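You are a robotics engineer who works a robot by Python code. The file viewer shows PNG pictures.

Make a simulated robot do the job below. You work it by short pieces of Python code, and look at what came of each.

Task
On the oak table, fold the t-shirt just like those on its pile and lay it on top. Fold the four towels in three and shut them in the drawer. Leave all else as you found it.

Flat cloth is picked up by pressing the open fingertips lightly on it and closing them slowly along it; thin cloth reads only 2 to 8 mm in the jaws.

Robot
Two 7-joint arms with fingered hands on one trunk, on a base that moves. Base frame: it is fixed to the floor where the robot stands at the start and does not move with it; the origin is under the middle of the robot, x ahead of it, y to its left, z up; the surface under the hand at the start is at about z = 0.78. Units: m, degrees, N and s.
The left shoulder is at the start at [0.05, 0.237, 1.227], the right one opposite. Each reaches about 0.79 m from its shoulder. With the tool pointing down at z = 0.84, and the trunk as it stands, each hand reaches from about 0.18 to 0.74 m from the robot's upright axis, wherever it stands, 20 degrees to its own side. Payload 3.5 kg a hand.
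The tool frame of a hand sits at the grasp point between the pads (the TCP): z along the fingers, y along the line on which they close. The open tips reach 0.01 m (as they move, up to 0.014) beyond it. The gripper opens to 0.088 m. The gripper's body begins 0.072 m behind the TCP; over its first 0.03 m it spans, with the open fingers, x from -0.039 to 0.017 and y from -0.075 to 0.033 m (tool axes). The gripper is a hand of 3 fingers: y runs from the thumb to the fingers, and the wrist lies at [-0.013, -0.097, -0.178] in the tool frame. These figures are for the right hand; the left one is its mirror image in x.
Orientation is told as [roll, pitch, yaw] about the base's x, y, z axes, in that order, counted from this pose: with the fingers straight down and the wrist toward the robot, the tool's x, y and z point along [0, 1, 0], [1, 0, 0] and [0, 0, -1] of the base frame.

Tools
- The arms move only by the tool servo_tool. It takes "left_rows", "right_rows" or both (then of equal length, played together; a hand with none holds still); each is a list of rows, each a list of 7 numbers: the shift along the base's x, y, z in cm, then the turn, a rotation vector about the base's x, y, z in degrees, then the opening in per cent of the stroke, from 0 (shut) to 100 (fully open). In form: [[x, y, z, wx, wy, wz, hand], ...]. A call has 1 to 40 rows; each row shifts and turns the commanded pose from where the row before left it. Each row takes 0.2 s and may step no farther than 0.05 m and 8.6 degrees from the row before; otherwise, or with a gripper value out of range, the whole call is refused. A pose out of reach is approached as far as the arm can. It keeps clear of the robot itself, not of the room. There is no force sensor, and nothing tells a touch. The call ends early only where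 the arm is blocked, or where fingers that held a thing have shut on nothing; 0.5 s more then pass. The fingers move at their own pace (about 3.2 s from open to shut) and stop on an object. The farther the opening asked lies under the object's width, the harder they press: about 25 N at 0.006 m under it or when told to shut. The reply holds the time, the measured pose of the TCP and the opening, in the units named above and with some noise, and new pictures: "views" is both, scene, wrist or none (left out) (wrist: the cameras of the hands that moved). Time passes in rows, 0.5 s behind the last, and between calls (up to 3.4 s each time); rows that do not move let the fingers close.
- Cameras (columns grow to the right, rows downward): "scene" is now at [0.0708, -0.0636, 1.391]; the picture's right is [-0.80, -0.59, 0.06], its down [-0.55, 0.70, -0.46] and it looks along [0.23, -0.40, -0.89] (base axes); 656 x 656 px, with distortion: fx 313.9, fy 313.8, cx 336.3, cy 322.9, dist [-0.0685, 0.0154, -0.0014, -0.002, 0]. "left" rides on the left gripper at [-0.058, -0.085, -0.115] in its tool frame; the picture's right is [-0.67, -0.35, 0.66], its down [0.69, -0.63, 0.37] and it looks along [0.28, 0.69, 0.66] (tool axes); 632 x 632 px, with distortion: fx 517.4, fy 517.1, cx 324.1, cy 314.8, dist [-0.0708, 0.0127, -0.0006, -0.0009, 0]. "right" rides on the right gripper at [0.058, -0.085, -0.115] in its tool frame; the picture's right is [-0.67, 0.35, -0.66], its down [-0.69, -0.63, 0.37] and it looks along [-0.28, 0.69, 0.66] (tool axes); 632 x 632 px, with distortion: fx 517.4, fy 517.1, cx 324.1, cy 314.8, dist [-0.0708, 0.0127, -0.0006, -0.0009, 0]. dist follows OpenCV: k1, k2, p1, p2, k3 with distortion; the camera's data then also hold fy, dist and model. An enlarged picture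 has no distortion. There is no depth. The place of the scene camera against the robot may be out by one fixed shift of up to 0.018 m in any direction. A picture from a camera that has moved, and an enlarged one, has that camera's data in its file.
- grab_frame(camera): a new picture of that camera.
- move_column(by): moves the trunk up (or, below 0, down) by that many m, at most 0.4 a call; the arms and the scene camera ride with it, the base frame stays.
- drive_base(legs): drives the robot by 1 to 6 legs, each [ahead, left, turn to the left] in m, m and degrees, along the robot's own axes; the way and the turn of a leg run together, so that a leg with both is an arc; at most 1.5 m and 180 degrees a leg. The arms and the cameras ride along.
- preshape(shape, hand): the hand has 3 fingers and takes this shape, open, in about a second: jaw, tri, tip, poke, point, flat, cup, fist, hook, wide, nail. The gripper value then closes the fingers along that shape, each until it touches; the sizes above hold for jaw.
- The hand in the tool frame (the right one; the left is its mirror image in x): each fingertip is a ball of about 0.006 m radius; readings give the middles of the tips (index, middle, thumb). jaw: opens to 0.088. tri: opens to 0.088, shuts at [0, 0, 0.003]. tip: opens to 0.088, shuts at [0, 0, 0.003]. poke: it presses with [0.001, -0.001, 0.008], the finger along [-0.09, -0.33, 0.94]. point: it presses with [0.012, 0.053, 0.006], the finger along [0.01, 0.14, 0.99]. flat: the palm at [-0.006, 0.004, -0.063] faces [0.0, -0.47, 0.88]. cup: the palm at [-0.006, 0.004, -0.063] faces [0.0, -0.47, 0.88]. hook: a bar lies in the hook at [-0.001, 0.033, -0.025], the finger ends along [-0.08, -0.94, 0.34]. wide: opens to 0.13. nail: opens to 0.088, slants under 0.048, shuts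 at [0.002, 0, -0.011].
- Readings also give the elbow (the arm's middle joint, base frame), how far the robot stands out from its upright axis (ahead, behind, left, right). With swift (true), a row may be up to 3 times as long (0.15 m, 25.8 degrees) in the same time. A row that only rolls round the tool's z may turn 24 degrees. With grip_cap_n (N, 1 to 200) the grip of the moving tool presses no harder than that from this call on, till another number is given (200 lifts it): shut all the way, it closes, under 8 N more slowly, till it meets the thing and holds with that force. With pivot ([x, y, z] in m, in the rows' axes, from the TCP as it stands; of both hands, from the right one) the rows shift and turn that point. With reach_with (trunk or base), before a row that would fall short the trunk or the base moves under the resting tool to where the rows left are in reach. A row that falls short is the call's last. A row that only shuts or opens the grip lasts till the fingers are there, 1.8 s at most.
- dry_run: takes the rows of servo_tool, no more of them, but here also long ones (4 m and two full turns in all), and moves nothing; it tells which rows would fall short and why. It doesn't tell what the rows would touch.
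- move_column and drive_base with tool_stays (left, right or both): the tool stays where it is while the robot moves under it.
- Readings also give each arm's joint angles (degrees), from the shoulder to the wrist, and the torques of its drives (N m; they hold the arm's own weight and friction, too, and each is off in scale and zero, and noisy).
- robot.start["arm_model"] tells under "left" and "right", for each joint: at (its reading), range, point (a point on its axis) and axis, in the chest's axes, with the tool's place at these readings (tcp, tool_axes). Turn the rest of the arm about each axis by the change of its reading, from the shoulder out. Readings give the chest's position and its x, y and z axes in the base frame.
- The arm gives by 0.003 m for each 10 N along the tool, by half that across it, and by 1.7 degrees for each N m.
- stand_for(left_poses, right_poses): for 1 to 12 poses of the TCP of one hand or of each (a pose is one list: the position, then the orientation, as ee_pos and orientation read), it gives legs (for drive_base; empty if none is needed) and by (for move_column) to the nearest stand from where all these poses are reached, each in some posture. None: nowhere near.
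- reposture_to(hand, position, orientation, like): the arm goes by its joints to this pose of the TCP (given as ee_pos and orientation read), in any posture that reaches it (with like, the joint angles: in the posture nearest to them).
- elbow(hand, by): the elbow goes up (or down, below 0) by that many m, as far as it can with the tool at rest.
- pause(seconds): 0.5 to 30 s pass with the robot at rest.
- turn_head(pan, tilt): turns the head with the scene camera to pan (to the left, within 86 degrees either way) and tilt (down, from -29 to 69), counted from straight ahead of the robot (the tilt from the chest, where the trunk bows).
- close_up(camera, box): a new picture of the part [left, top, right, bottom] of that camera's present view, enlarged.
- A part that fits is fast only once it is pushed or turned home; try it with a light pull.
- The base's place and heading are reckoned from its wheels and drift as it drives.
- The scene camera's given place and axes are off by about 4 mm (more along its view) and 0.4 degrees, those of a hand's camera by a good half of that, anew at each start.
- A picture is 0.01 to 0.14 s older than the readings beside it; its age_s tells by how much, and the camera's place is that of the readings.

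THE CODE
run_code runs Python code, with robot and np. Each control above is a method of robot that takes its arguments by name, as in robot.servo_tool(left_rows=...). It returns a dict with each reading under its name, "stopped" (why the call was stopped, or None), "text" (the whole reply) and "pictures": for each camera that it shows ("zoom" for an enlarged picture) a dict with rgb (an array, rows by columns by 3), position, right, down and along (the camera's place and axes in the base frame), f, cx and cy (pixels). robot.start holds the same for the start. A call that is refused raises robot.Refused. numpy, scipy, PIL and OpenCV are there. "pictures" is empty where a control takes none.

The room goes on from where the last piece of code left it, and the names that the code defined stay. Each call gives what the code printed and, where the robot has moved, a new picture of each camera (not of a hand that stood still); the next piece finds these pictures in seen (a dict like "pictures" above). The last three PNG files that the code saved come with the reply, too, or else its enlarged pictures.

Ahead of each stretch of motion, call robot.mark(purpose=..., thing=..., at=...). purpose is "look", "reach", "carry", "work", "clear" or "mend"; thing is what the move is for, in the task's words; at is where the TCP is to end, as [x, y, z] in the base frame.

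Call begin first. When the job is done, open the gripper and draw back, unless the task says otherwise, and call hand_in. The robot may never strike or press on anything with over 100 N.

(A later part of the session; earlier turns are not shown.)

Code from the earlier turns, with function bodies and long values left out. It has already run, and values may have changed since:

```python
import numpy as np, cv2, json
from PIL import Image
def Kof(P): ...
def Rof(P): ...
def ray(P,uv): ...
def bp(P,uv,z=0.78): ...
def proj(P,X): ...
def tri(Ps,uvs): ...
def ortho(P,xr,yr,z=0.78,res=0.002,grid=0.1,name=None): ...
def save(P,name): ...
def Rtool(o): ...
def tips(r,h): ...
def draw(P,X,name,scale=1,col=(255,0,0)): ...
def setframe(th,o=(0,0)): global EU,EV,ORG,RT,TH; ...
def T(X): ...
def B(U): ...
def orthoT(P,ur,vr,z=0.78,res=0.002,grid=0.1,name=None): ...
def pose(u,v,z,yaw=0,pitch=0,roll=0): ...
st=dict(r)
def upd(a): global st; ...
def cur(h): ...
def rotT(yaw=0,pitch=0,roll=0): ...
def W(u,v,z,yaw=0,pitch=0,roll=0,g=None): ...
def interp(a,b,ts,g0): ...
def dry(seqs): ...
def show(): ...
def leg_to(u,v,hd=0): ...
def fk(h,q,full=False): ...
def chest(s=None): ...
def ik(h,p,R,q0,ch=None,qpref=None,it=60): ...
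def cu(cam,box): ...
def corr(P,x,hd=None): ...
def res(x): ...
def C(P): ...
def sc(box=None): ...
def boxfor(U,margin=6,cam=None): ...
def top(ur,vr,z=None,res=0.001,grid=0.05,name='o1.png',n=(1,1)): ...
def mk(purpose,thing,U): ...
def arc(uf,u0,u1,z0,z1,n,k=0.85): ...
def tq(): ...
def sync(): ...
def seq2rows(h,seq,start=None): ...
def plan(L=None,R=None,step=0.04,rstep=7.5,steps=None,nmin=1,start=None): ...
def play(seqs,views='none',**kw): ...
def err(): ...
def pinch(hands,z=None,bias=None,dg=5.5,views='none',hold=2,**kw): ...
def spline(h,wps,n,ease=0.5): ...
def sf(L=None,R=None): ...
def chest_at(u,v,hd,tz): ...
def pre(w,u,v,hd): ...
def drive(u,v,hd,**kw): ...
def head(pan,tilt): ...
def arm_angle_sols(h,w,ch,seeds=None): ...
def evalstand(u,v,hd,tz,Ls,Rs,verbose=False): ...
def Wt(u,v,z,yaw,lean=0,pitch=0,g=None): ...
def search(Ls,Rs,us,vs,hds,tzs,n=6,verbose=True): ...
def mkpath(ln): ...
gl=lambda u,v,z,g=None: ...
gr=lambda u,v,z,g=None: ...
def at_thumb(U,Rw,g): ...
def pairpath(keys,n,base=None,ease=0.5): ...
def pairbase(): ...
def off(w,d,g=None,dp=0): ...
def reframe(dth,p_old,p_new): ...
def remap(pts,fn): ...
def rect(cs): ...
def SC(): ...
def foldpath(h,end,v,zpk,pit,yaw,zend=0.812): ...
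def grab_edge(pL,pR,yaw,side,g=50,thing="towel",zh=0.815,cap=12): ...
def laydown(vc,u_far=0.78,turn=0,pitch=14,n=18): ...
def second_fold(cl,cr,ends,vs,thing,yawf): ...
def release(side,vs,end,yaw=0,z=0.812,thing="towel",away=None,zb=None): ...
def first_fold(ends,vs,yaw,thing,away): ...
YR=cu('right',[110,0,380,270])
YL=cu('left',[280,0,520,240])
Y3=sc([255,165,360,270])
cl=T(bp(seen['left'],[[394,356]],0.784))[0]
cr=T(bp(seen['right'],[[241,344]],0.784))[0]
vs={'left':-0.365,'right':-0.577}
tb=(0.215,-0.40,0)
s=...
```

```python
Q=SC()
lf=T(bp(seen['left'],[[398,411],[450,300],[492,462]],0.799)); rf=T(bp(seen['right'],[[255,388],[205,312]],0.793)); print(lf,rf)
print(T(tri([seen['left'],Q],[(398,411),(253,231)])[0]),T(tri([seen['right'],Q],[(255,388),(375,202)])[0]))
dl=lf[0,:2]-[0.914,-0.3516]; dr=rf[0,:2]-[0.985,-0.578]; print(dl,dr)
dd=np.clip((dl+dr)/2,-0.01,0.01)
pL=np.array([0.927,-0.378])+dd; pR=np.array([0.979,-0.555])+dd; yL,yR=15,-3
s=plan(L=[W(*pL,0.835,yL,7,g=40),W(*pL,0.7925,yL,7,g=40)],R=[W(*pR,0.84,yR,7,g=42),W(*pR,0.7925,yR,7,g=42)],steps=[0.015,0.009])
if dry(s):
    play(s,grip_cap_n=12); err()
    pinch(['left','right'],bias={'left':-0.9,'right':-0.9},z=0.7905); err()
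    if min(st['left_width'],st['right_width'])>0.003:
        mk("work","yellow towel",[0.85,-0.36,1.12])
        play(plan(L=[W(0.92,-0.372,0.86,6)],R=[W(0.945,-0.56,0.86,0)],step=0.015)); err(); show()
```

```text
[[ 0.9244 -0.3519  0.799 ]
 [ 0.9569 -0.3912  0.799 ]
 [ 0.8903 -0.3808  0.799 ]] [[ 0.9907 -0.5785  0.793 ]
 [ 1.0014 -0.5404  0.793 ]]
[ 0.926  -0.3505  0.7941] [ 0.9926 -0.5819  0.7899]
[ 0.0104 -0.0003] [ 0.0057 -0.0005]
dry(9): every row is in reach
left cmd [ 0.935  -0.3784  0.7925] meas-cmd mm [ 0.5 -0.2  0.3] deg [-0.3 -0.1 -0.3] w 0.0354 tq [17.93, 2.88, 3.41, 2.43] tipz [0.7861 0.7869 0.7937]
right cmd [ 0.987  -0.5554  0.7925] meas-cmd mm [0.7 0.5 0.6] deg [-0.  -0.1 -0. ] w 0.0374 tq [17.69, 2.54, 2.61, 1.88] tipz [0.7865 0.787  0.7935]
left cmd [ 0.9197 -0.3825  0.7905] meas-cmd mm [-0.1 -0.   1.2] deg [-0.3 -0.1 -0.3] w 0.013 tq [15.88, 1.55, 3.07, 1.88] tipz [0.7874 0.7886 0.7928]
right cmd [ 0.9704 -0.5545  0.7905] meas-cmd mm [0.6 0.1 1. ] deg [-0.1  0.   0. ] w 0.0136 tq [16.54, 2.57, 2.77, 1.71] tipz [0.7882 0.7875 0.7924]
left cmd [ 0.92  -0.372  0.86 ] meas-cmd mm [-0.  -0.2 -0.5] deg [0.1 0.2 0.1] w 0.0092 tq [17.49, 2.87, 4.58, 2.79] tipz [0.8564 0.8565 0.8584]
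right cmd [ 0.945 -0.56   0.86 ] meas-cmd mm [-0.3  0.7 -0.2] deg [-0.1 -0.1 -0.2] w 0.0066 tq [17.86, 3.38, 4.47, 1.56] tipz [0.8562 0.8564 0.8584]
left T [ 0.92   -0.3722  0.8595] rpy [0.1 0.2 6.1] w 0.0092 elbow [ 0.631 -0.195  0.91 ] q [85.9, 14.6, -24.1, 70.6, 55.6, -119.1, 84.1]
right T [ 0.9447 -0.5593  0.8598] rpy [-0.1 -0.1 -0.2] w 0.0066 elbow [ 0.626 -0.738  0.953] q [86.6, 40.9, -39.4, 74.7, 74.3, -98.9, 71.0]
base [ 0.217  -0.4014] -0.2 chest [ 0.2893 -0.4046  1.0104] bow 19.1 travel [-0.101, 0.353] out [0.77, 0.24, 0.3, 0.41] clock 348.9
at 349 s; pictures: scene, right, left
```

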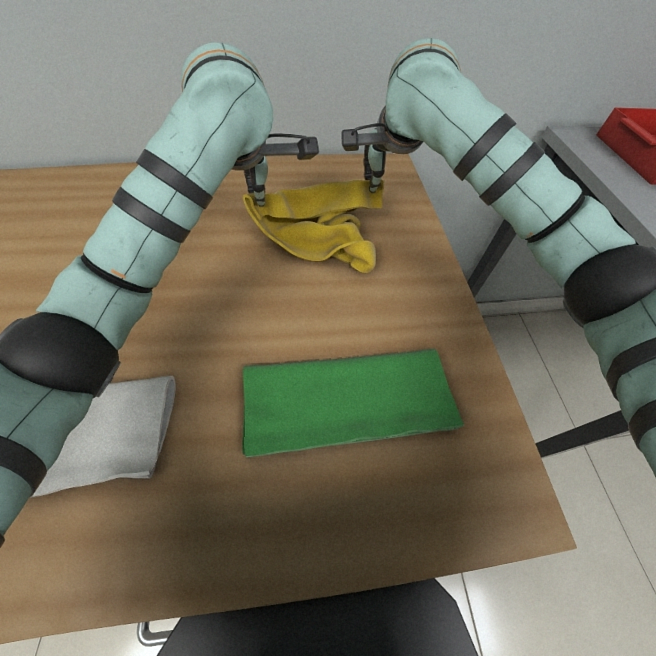

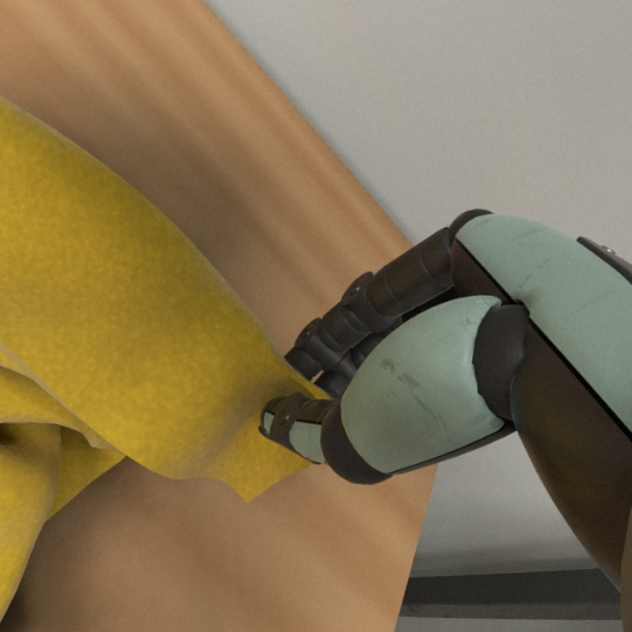

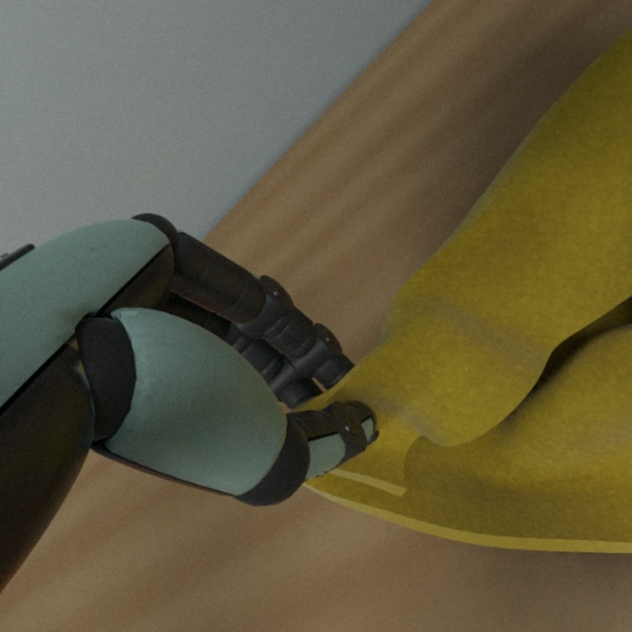

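```python
s={'left':spline('left',[[0.905,-0.355,0.95,3,-6],[0.885,-0.335,1.04,0,-15],[0.86,-0.32,1.125,0,-24]],12),'right':spline('right',[[0.915,-0.556,0.95,0,-6],[0.885,-0.543,1.04,0,-15],[0.86,-0.53,1.125,0,-24]],12)}
if dry(s):
    play(s); show(); save(sc([170,0,470,300]),'z1.png')
```

```text
dry(12): every row is in reach
left T [ 0.8603 -0.3204  1.1248] rpy [ -0.1 -23.8  -0.2] w 0.0092 elbow [ 0.65  -0.182  0.996] q [100.1, 20.5, -8.6, 94.4, 70.3, -148.2, 88.3]
right T [ 0.8597 -0.5299  1.1254] rpy [ -0.1 -23.6  -0. ] w 0.0064 elbow [ 0.62  -0.755  1.075] q [108.1, 51.3, -36.6, 97.7, 88.1, -122.1, 94.2]
base [ 0.217  -0.4014] -0.2 chest [ 0.2891 -0.4045  1.0099] bow 19.1 travel [-0.101, 0.353] out [0.68, 0.24, 0.3, 0.42] clock 351.9
at 352 s; pictures: scene, right, left, z1.png
```

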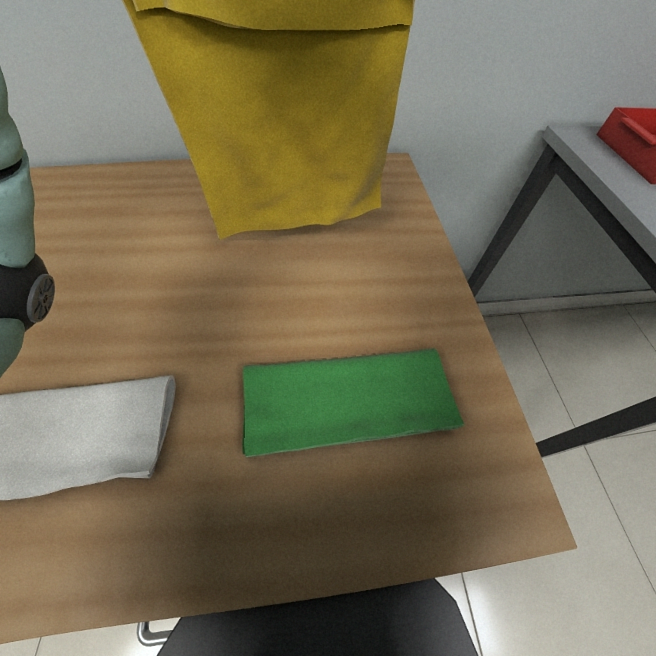

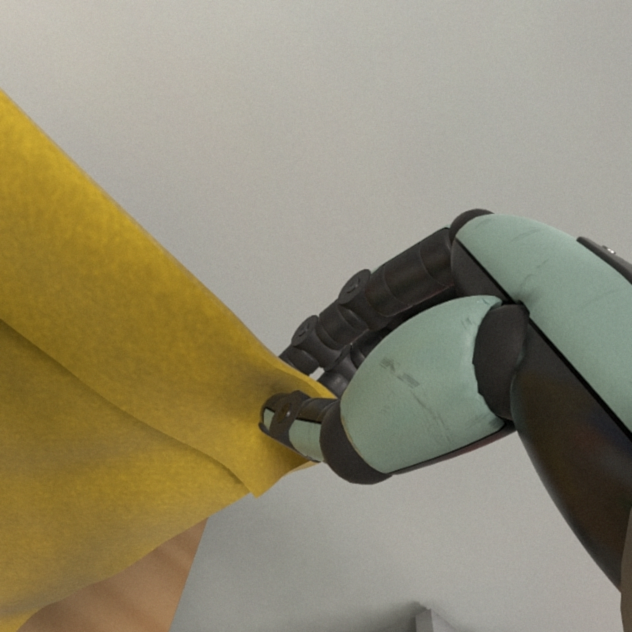

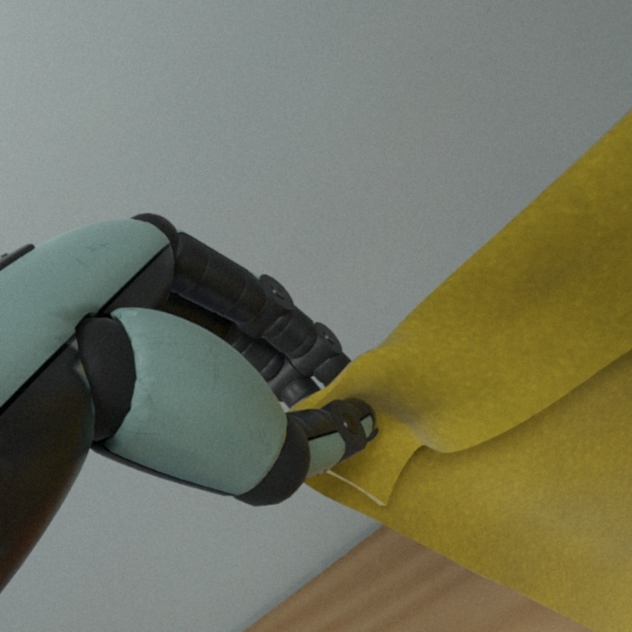

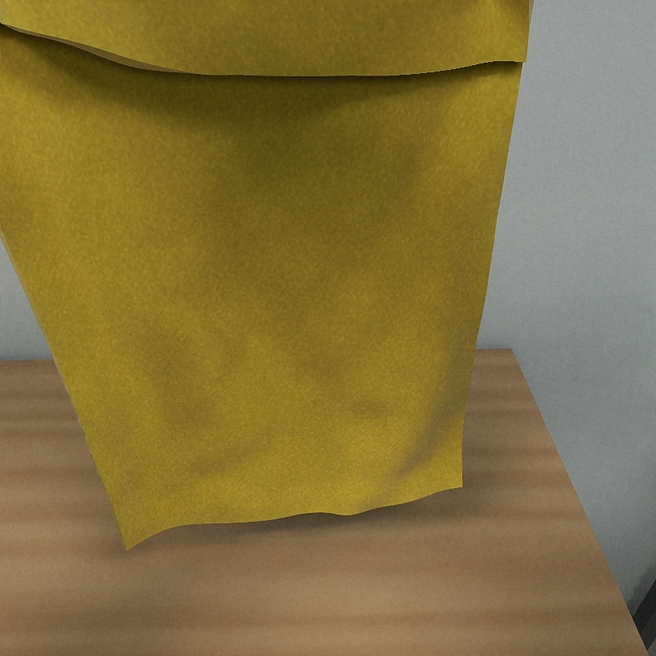

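```python
mk("carry","yellow towel",[0.79,0.67,0.83])
drive(0.145,0.59,0); upd(robot.move_column(by=0.165,tool_stays='both')); sync(); head(0,55); show()
Q=sc(); 
```

```text
left T [0.7861 0.6664 1.1241] rpy [ -0.1 -23.8  -0.9] w 0.0092 elbow [0.482 0.874 1.088] q [67.4, 24.6, -27.5, 93.2, 45.5, -104.4, 76.2]
right T [0.7836 0.4574 1.1243] rpy [ -0.1 -24.   -0.7] w 0.0064 elbow [0.467 0.221 1.161] q [75.7, 44.8, -47.1, 96.7, 57.2, -92.4, 87.3]
base [0.1394 0.5907] -0.8 chest [0.1452 0.5901 1.1888] bow 5.8 travel [-0.266, 0.189] out [0.68, 0.24, 0.36, 0.44] clock 362.6
at 363 s; pictures: scene, right, left
```

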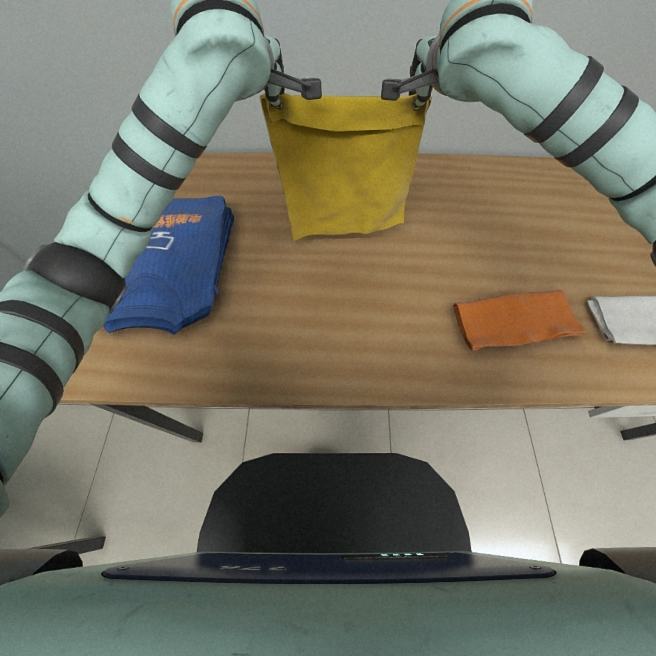

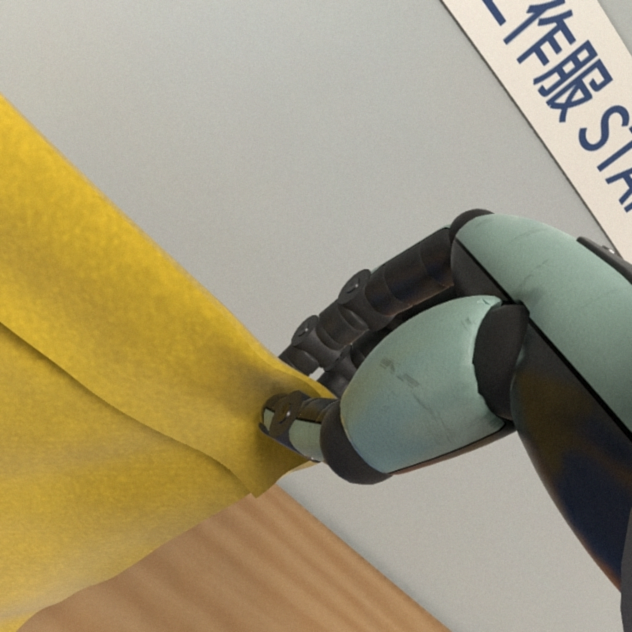

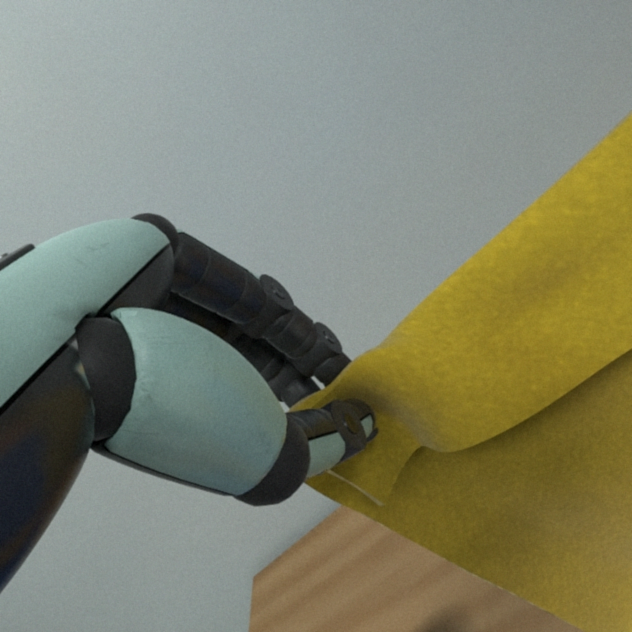

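```python
mk("work","yellow towel",[0.785,0.67,0.82])
pb=pairbase(); c=pb[3]
s=pairpath([[0.64,0.565,1.12,0,5],[0.555,0.565,1.09,0,9],[0.585,0.565,1.035,0,12],[0.65,0.565,0.97,0,15],[0.72,0.565,0.895,0,18],[0.785,0.565,0.822,0,22]],24,pb,ease=0.4)
if dry(s):
    play(s)
    s=plan(L=[W(0.785,0.67,0.828,0,0,g=45),W(0.70,0.70,0.885,0,0,g=50),W(0.53,0.71,0.87,0,0,g=50)],R=[W(0.785,0.46,0.828,0,0,g=45),W(0.70,0.43,0.885,0,0,g=50),W(0.53,0.42,0.87,0,0,g=50)],steps=[0.001,0.035,0.04])
    play(s); show(); top((0.42,0.9),(0.33,0.8),z=0.785,res=0.0007,grid=0.05)
```

```text
dry(24): every row is in reach
left T [0.5296 0.71   0.8723] rpy [-0.1 -0.3 -0.2] w 0.0429 elbow [0.367 1.    1.008] q [38.1, 44.5, -56.1, 132.0, 54.4, -116.0, 114.5]
right T [0.5281 0.419  0.8714] rpy [ 0.2 -0.2  0.2] w 0.0431 elbow [0.353 0.129 1.063] q [42.6, 57.9, -61.8, 134.2, 52.2, -100.8, 112.3]
base [0.1394 0.5907] -0.8 chest [0.1421 0.5902 1.1898] bow 5.6 travel [-0.266, 0.189] out [0.44, 0.24, 0.48, 0.52] clock 372.3
at 372 s; pictures: scene, right, left, o1.png
```

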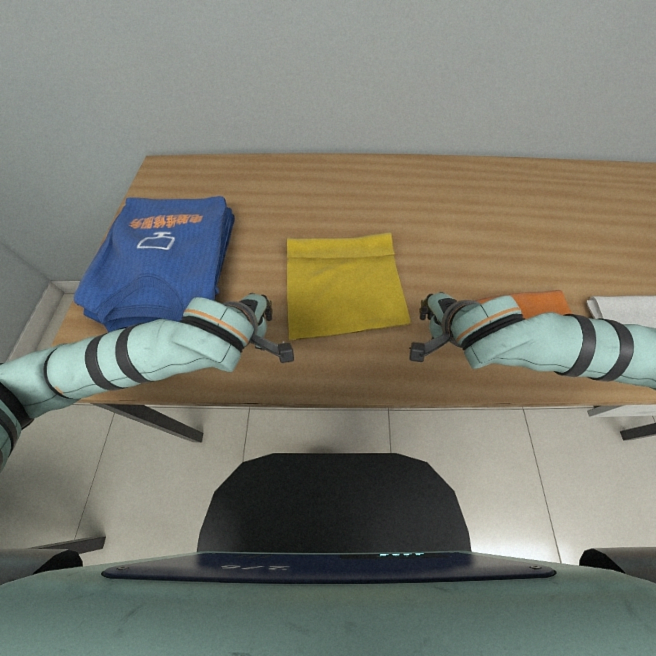

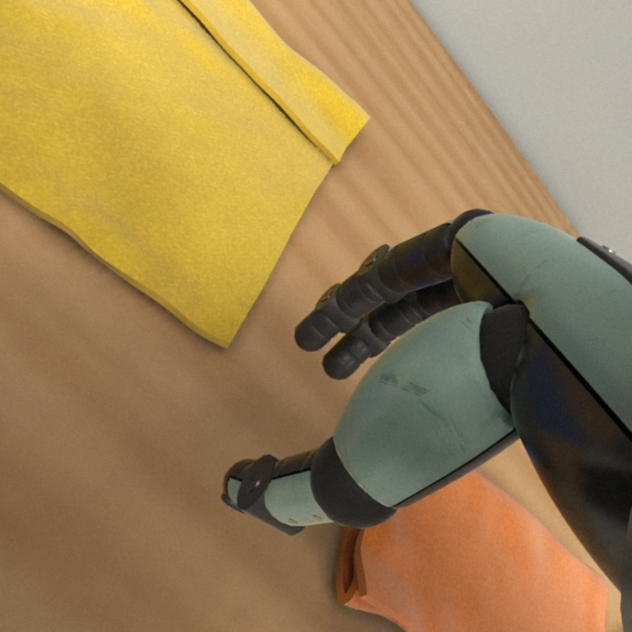

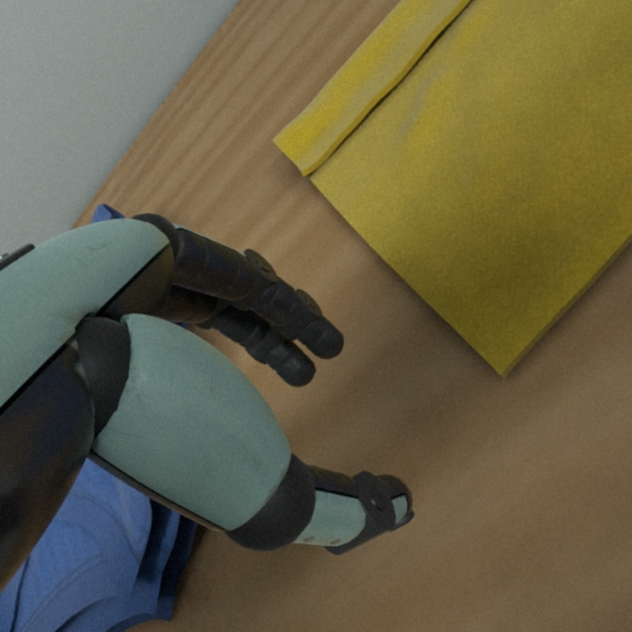

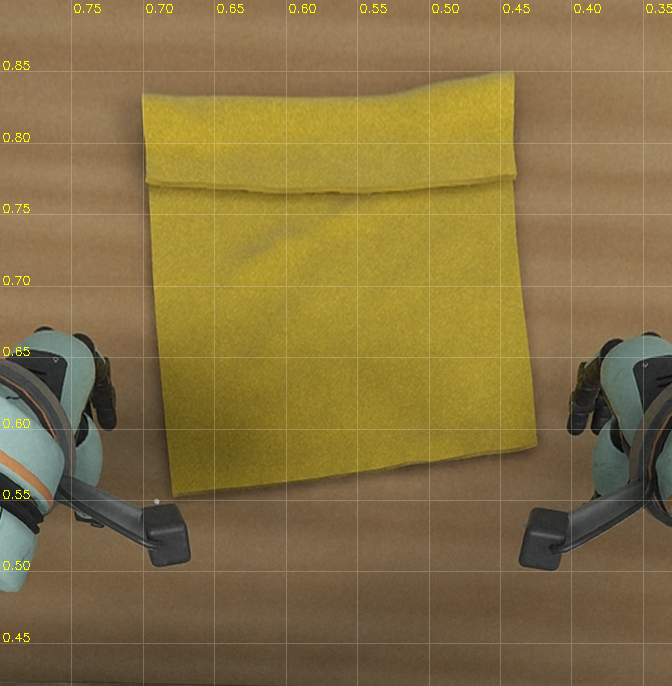

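```python
cl=T(bp(seen['left'],[[503,374]],0.784))[0]; cr=T(bp(seen['right'],[[229,345]],0.784))[0]; print(cl,cr)
yw2=np.degrees(np.arctan2(cr[0]-cl[0],cl[1]-cr[1])); ev=(cl-cr)/np.linalg.norm(cl-cr); print(yw2)
if grab_edge(cl-ev*0.024,cr+ev*0.024,yw2,1,thing="yellow towel",zh=0.82):
    mk("work","yellow towel",[0.51,0.67,0.85])
    pb=pairbase(); c=pb[3]
    s=pairpath([[c[0]+0.03,c[1]+0.003,0.86,0,0],[c[0]+0.09,c[1]+0.008,0.96,-yw2*0.3,-5],[0.755,0.565,1.05,-yw2*0.7,-10],[0.785,0.565,1.13,-yw2,-12]],13,pb)
    if dry(s):
        play(s); save(sc([210,40,470,300]),'z1.png')
```

```text
[0.5538 0.6801 0.784 ] [0.5933 0.4272 0.784 ]
8.869435321815702
dry(7): every row is in reach
widths [0.009, 0.0092]
dry(13): every row is in reach
at 380 s; pictures: scene, right, left, z1.png
```

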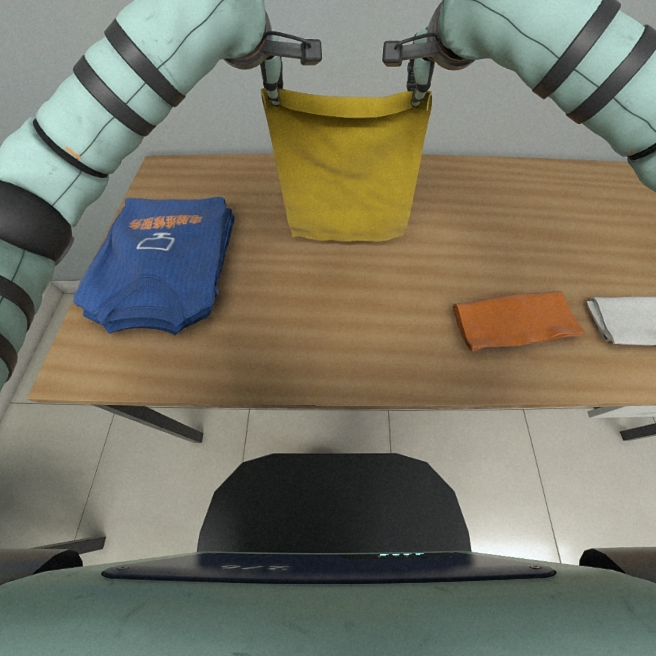

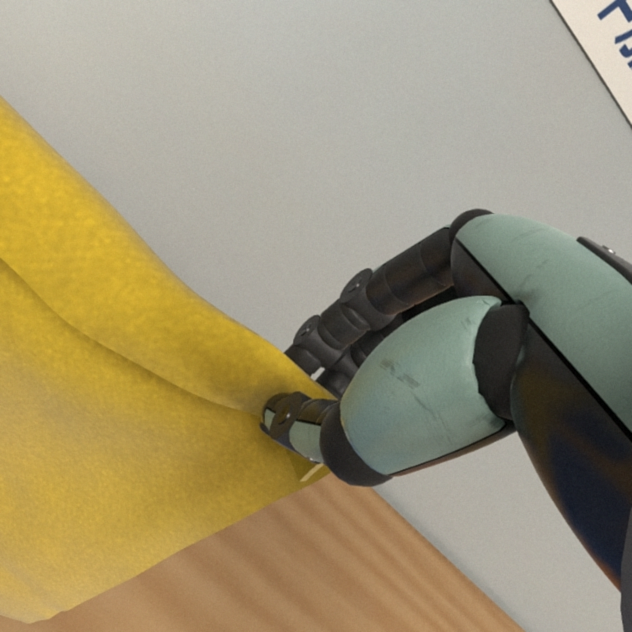

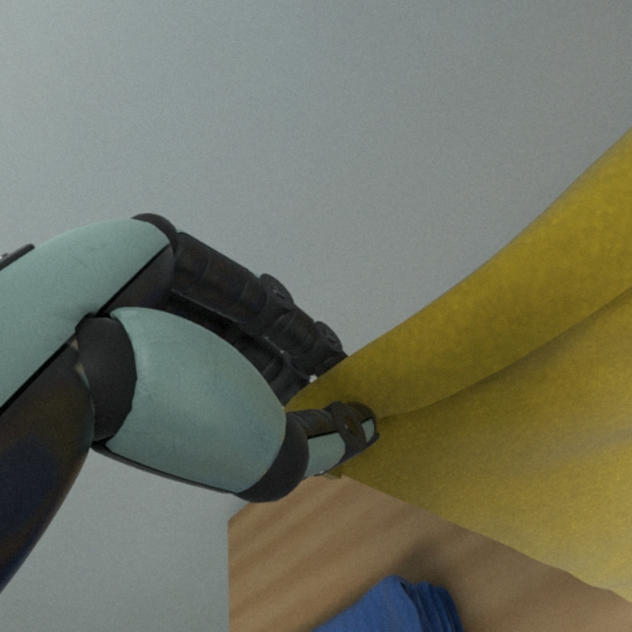

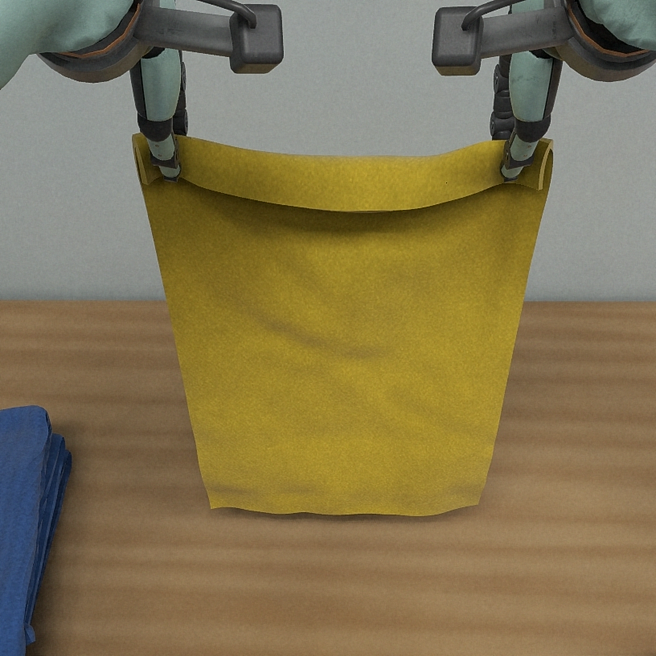

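```python
s=laydown(0.565,0.78)
if dry(s):
    play(s); top((0.42,0.9),(0.33,0.8),z=0.785,res=0.0007,grid=0.05); err()
```

```text
dry(18): every row is in reach
left cmd [0.508 0.669 0.85 ] meas-cmd mm [-0.3 -0.1  2.1] deg [0.1 0.  0.1] w 0.0075 tq [10.25, 2.7, 4.89, 2.37] tipz [0.8492 0.8492 0.8507]
right cmd [0.508 0.461 0.85 ] meas-cmd mm [-1.5 -0.8  1.4] deg [-0.1 -0.  -0. ] w 0.0086 tq [10.34, 2.76, 3.67, 2.82] tipz [0.8483 0.8482 0.8507]
at 387 s; pictures: scene, right, left, o1.png
```

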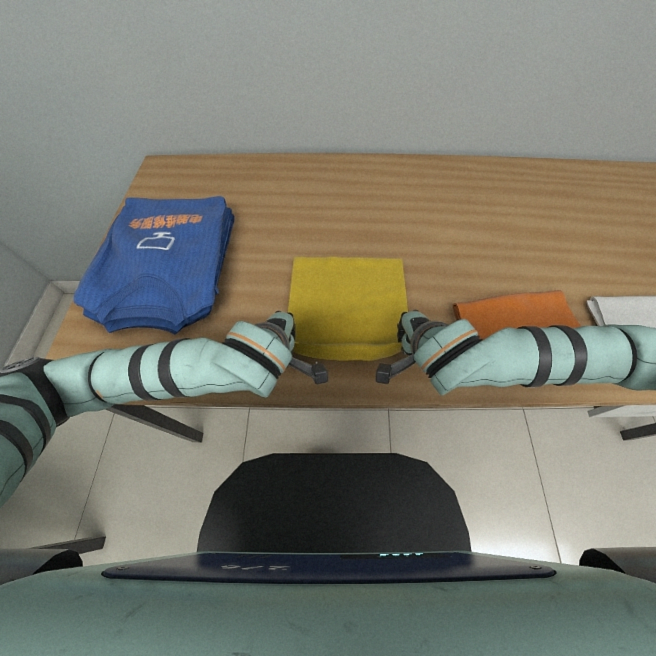

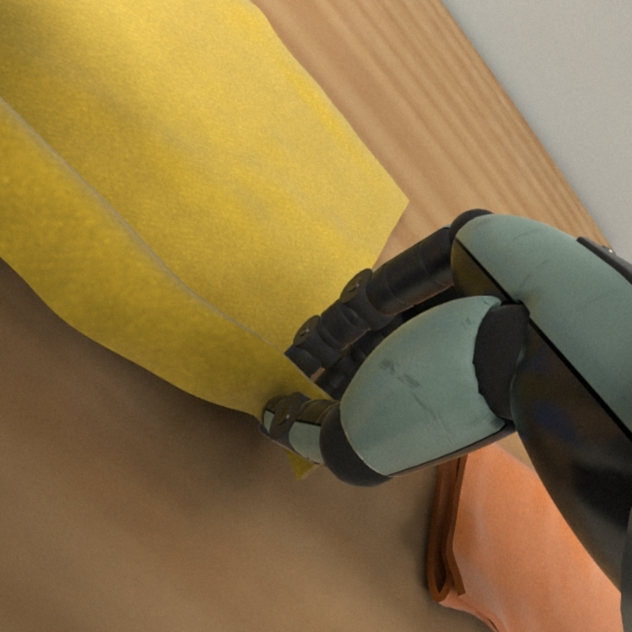

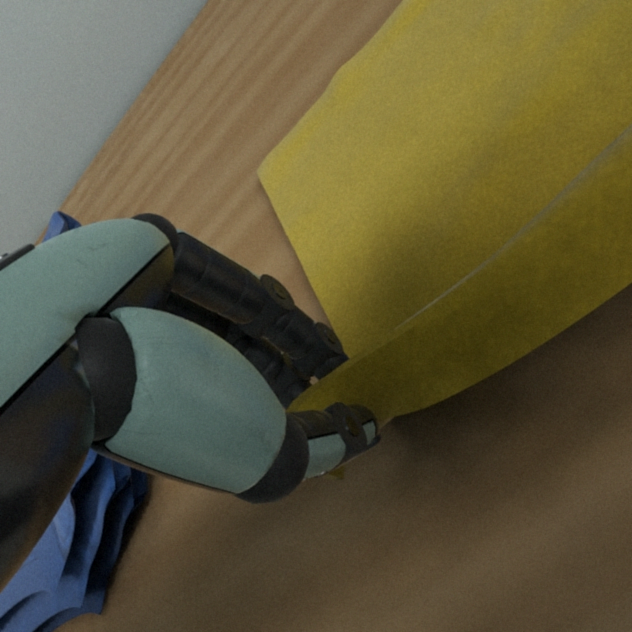

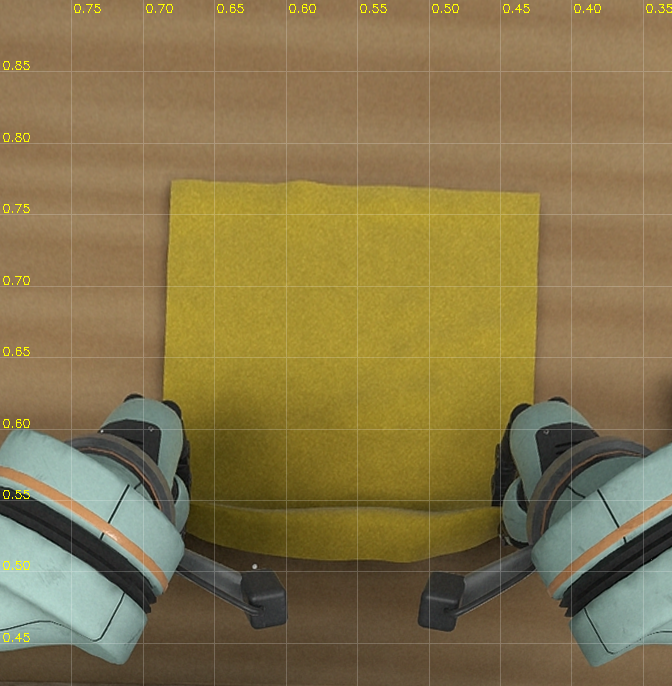

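```python
first_fold({'left':0.587,'right':0.579},{'left':0.663,'right':0.454},-2,"yellow towel",{'left':W(0.71,0.685,0.86,-2,0,g=50),'right':W(0.70,0.425,0.86,-2,0,g=50)})
top((0.42,0.9),(0.33,0.8),z=0.787,res=0.0007,grid=0.05);
```

```text
dry(9): every row is in reach
dry(18): every row is in reach
at 394 s; pictures: scene, right, left, o1.png
```

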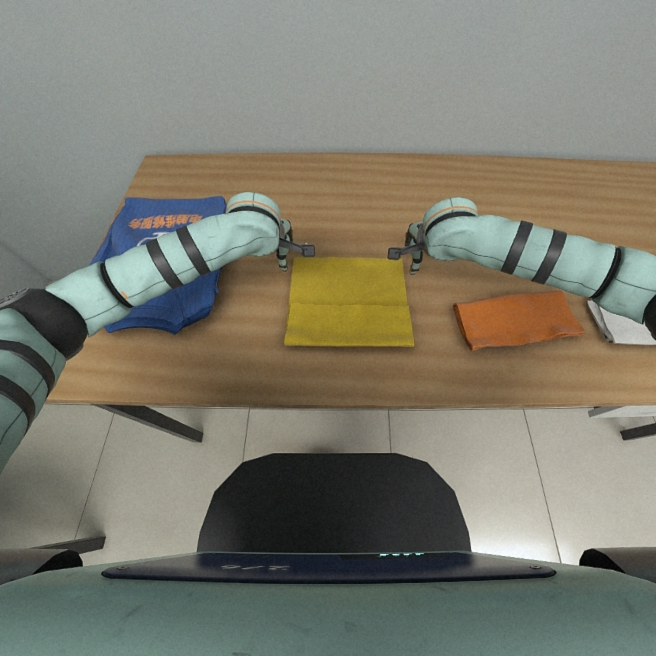

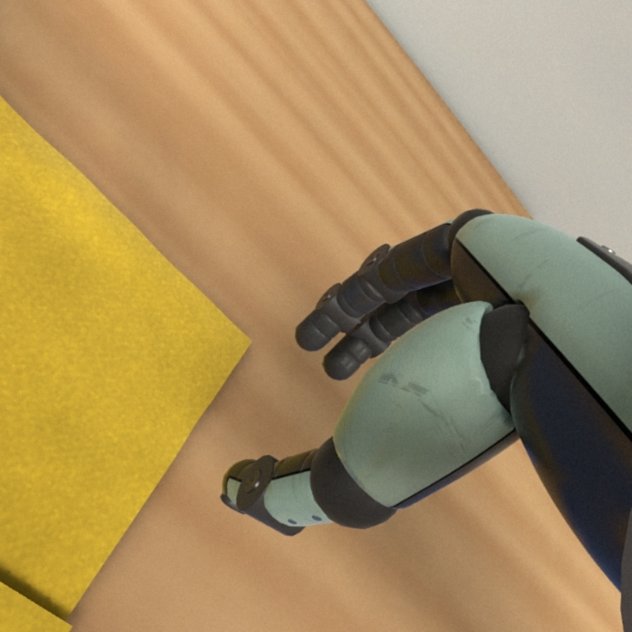

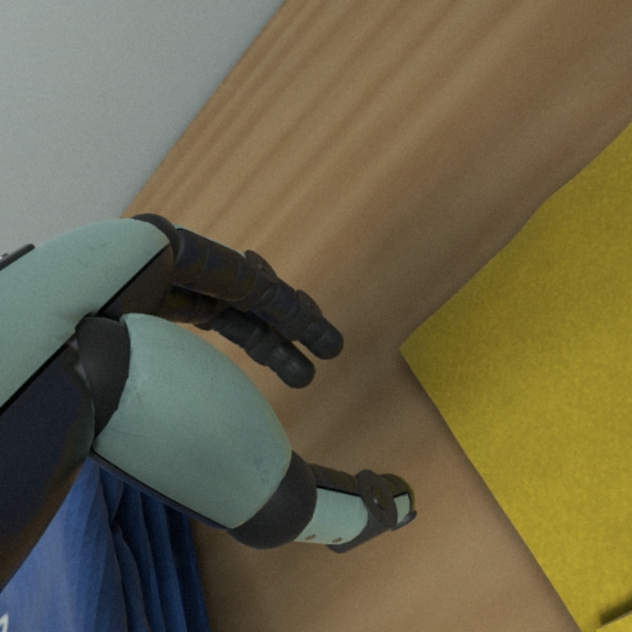

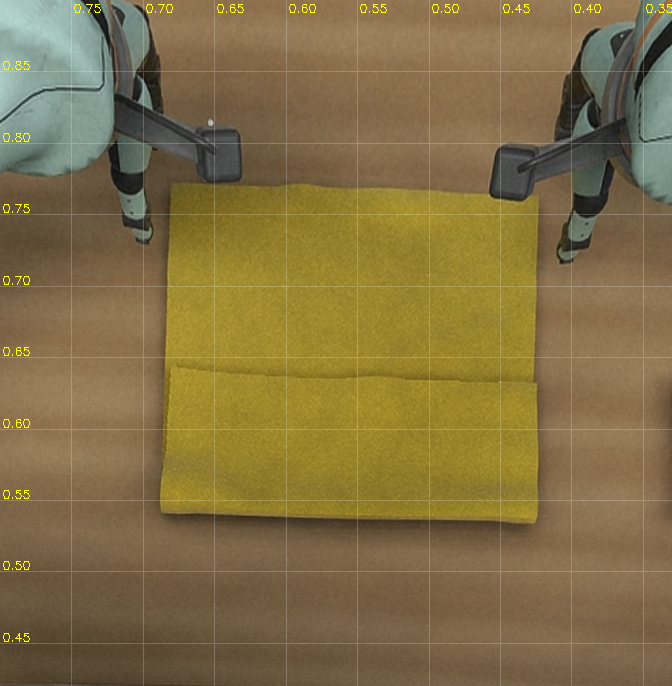

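```python
cl=T(bp(seen['left'],[[400,349]],0.784))[0]; cr=T(bp(seen['right'],[[251,341]],0.784))[0]; print(cl,cr)
vs={'left':0.662,'right':0.451}
if second_fold(cl,cr,{'left':0.602,'right':0.595},vs,"yellow towel",-2):
    release(-1,vs,{'left':0.604,'right':0.597},yaw=-2,z=0.812,zb=0.8105,thing="yellow towel",away={'left':W(0.55,0.74,0.91,0,0,g=50),'right':W(0.53,0.38,0.91,0,0,g=50)})
top((0.42,0.9),(0.33,0.8),z=0.793,res=0.0007,grid=0.05); show()
save(sc([60,175,245,360]),'z1.png')
```

```text
[0.7734 0.6815 0.784 ] [0.7674 0.4249 0.784 ]
dry(5): every row is in reach
widths [0.0088, 0.0066]
dry(15): every row is in reach
left cmd [0.602 0.662 0.818] meas-cmd mm [-0.1 -0.7  2. ] deg [ 0.1 -0.   0.1] w 0.009 tq [10.46, 3.08, 5.31, 2.73] tipz [0.8217 0.8222 0.8164]
right cmd [0.595 0.451 0.818] meas-cmd mm [-0.7 -1.1  1.1] deg [0.  0.  0.2] w 0.0066 tq [9.81, 2.28, 3.75, 3.01] tipz [0.8212 0.8194 0.8167]
dry(18): every row is in reach
left T [0.5503 0.7396 0.9116] rpy [-0.1  0.2 -0.2] w 0.0433 elbow [0.37  1.023 1.036] q [40.0, 50.4, -48.0, 133.9, 64.0, -115.6, 110.7]
right T [0.5294 0.3788 0.9105] rpy [ 0.   0.2 -0.2] w 0.0436 elbow [0.341 0.096 1.126] q [48.0, 70.7, -61.4, 139.2, 58.8, -93.8, 110.8]
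base [0.1394 0.5907] -0.8 chest [0.1435 0.5901 1.1896] bow 5.6 travel [-0.266, 0.189] out [0.46, 0.24, 0.51, 0.55] clock 406.6
at 407 s; pictures: scene, right, left, o1.png, z1.png
```

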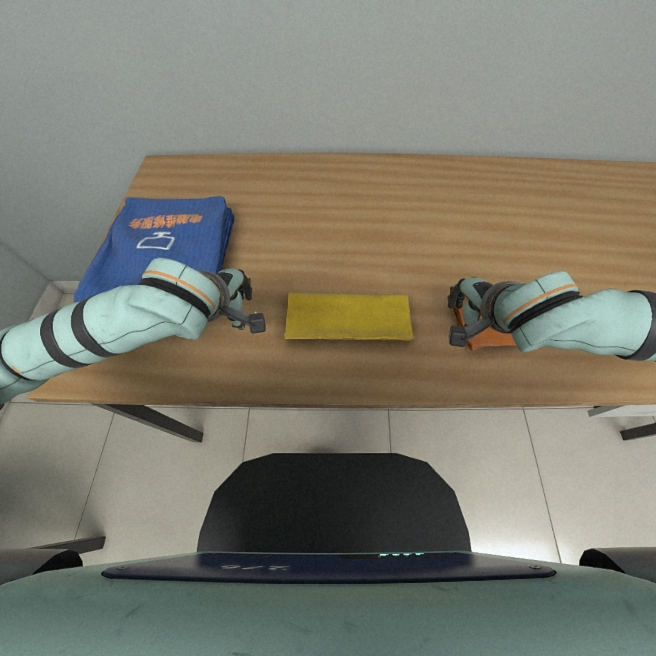

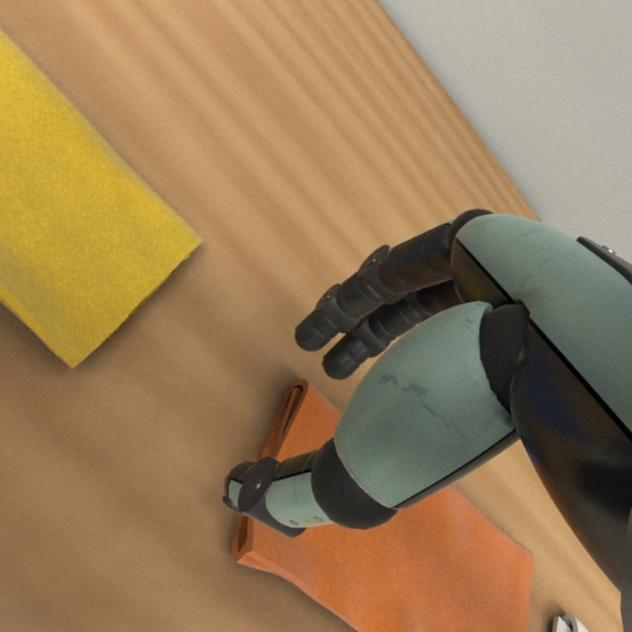

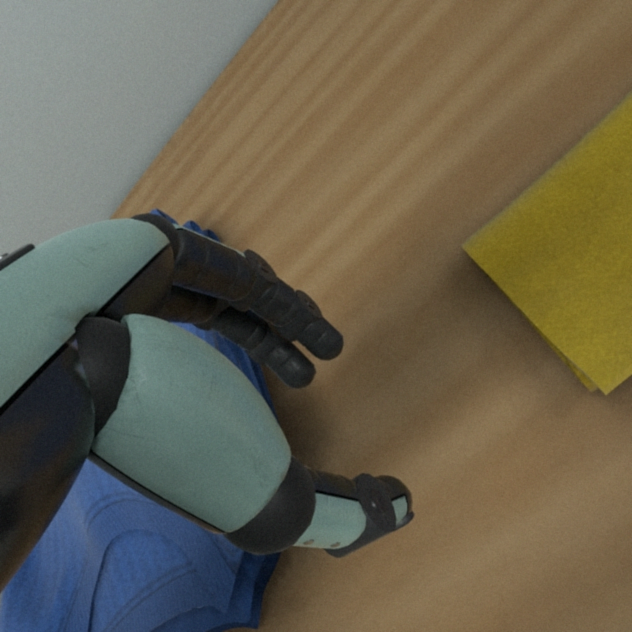

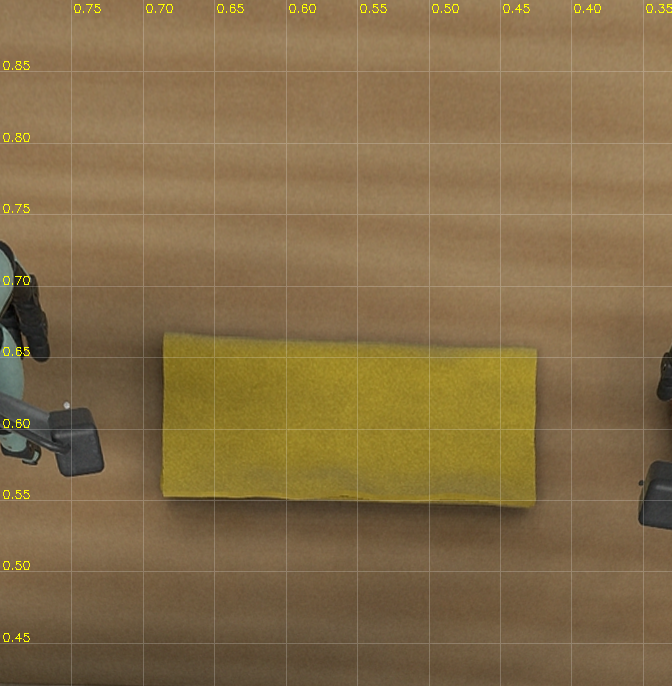

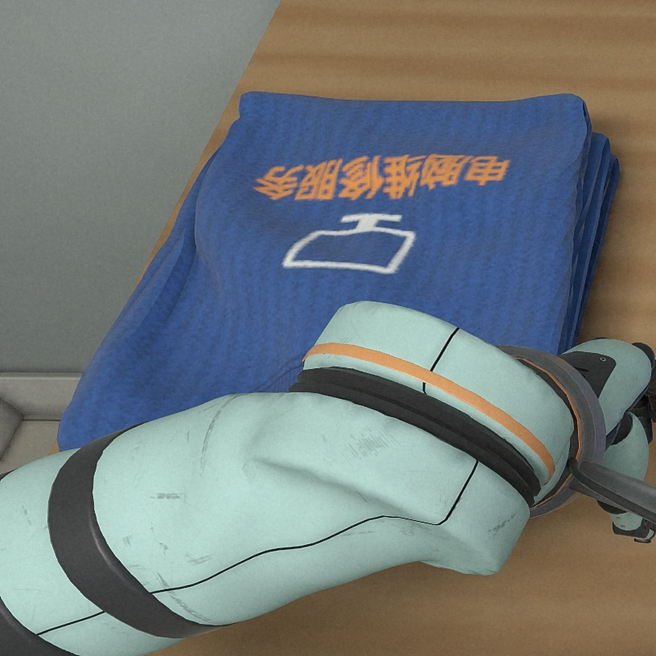

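```python
mk("reach","drawer",[0.385,-0.26,0.70])
a=upd(robot.drive_base(legs=[leg_to(-0.13,-0.07,0)])); sync(); head(-15,55); show()
D1=sc(boxfor([[0.40,0.02,0.78],[0.40,-0.56,0.78],[0.38,-0.26,0.58]],10)); save(D1,'z1.png')
```

```text
left T [0.2799 0.0841 0.9117] rpy [-0.1  0.2  0.4] w 0.0433 elbow [0.097 0.365 1.035] q [40.0, 50.4, -48.0, 133.9, 64.0, -115.6, 110.8]
right T [ 0.2627 -0.2763  0.9112] rpy [0.  0.2 0.4] w 0.0436 elbow [ 0.078 -0.561  1.126] q [48.1, 70.6, -61.3, 139.2, 59.0, -94.0, 110.9]
base [-0.122  -0.0701] -0.2 chest [-0.1255 -0.0691  1.1896] bow 5.6 travel [-0.266, 0.189] out [0.46, 0.24, 0.51, 0.55] clock 411.9
at 412 s; pictures: scene, right, left, z1.png
```

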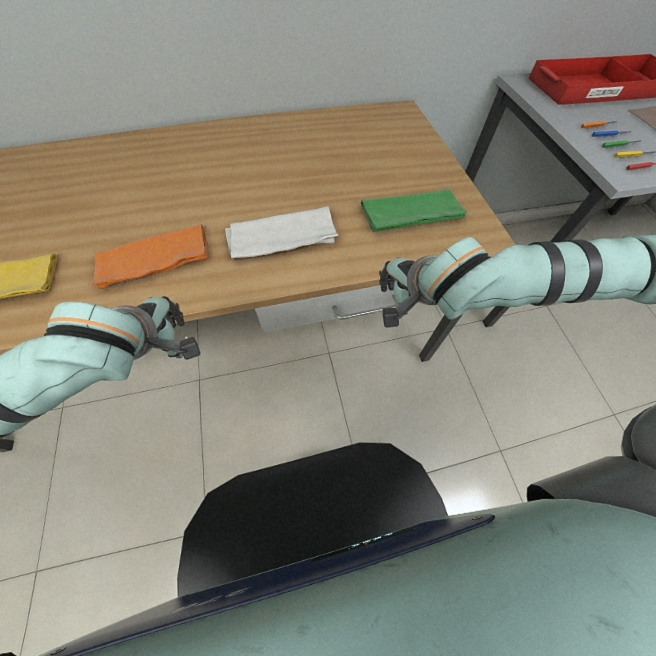

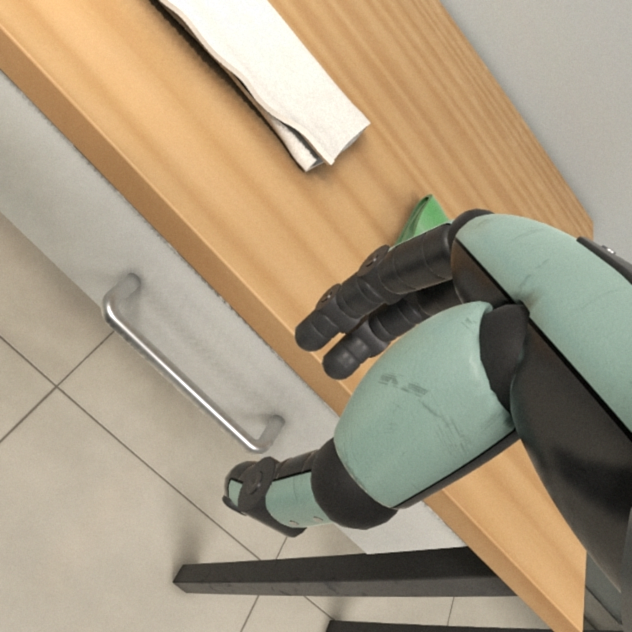

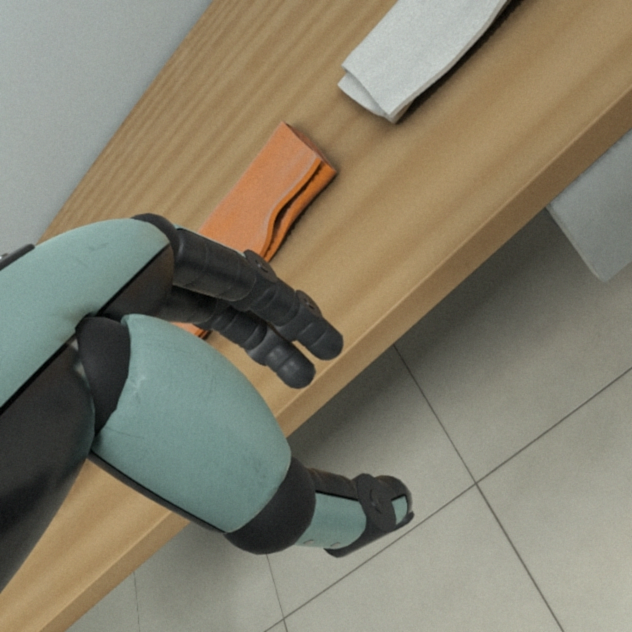

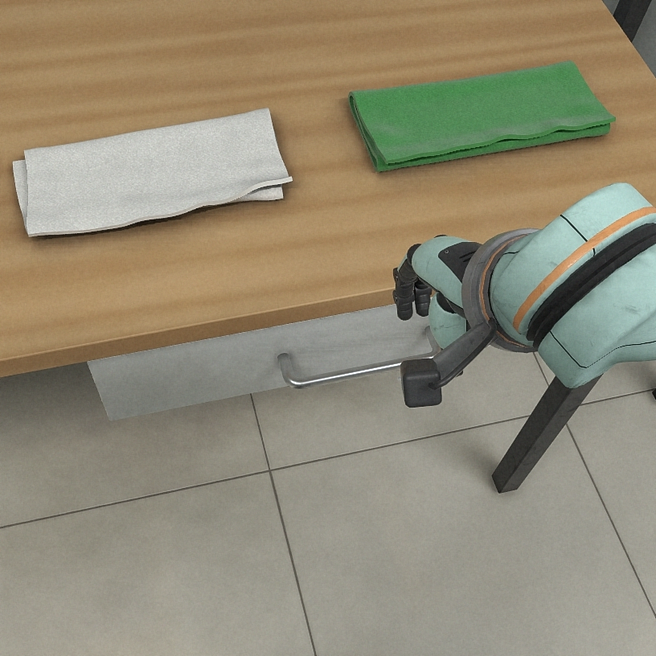

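```python
wr=seen['right']; wl=seen['left']
for nm,Ps,uv in(('post root',[wr,D1],[(132,281),(283,358)]),('bend',[wr,D1],[(110,313),(296,384)]),('front lower left',[wl,D1],[(603,281),(110,420)]),('white corner',[wr,D1],[(332,165),(293,181)])):
    X,e=tri(Ps,uv); print(nm,T(X),np.round(e,4))
def bpu(P,uv,u):
    v=ray(P,uv)@RT; p=T(P['position']); return p+v*((u-p[0])/v[:,0])[:,None]
print('edge top',T(bp(wr,[[0,12],[300,335],[540,575]],0.78)),T(bp(wl,[[632,85],[276,417]],0.78)))
for u in (0.42,0.43,0.44): print(u,bpu(wr,[[132,281],[277,421],[366,553]],u))
for u in (0.375,0.385,0.395): print(u,bpu(wr,[[118,323],[180,380],[245,440]],u))
```

```text
post root [ 0.3982 -0.2117  0.7019] [0.0007 0.0007]
bend [ 0.3675 -0.2169  0.7   ] [0.0014 0.0014]
front lower left [ 0.4116 -0.0248  0.6285] [0.0001 0.0001]
white corner [ 0.5247 -0.2533  0.8117] [0.0003 0.0003]
edge top [[ 0.418  -0.0524  0.78  ]
 [ 0.4054 -0.314   0.78  ]
 [ 0.4033 -0.6176  0.78  ]] [[ 0.4066 -0.0957  0.78  ]
 [ 0.4142  0.2041  0.78  ]]
0.42 [[ 0.42   -0.2114  0.6711]
 [ 0.42   -0.3819  0.6637]
 [ 0.42   -0.5878  0.5875]]
0.43 [[ 0.43   -0.2111  0.6564]
 [ 0.43   -0.3886  0.6487]
 [ 0.43   -0.6031  0.5693]]
0.44 [[ 0.44   -0.2108  0.6417]
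 [ 0.44   -0.3954  0.6337]
 [ 0.44   -0.6183  0.5512]]
0.375 [[ 0.375  -0.2259  0.6869]
 [ 0.375  -0.2868  0.6849]
 [ 0.375  -0.3575  0.6815]]
0.385 [[ 0.385  -0.2263  0.6697]
 [ 0.385  -0.2903  0.6676]
 [ 0.385  -0.3646  0.664 ]]
0.395 [[ 0.395  -0.2266  0.6524]
 [ 0.395  -0.2937  0.6502]
 [ 0.395  -0.3717  0.6464]]
at 412 s; pictures: none, as the robot has not moved
```

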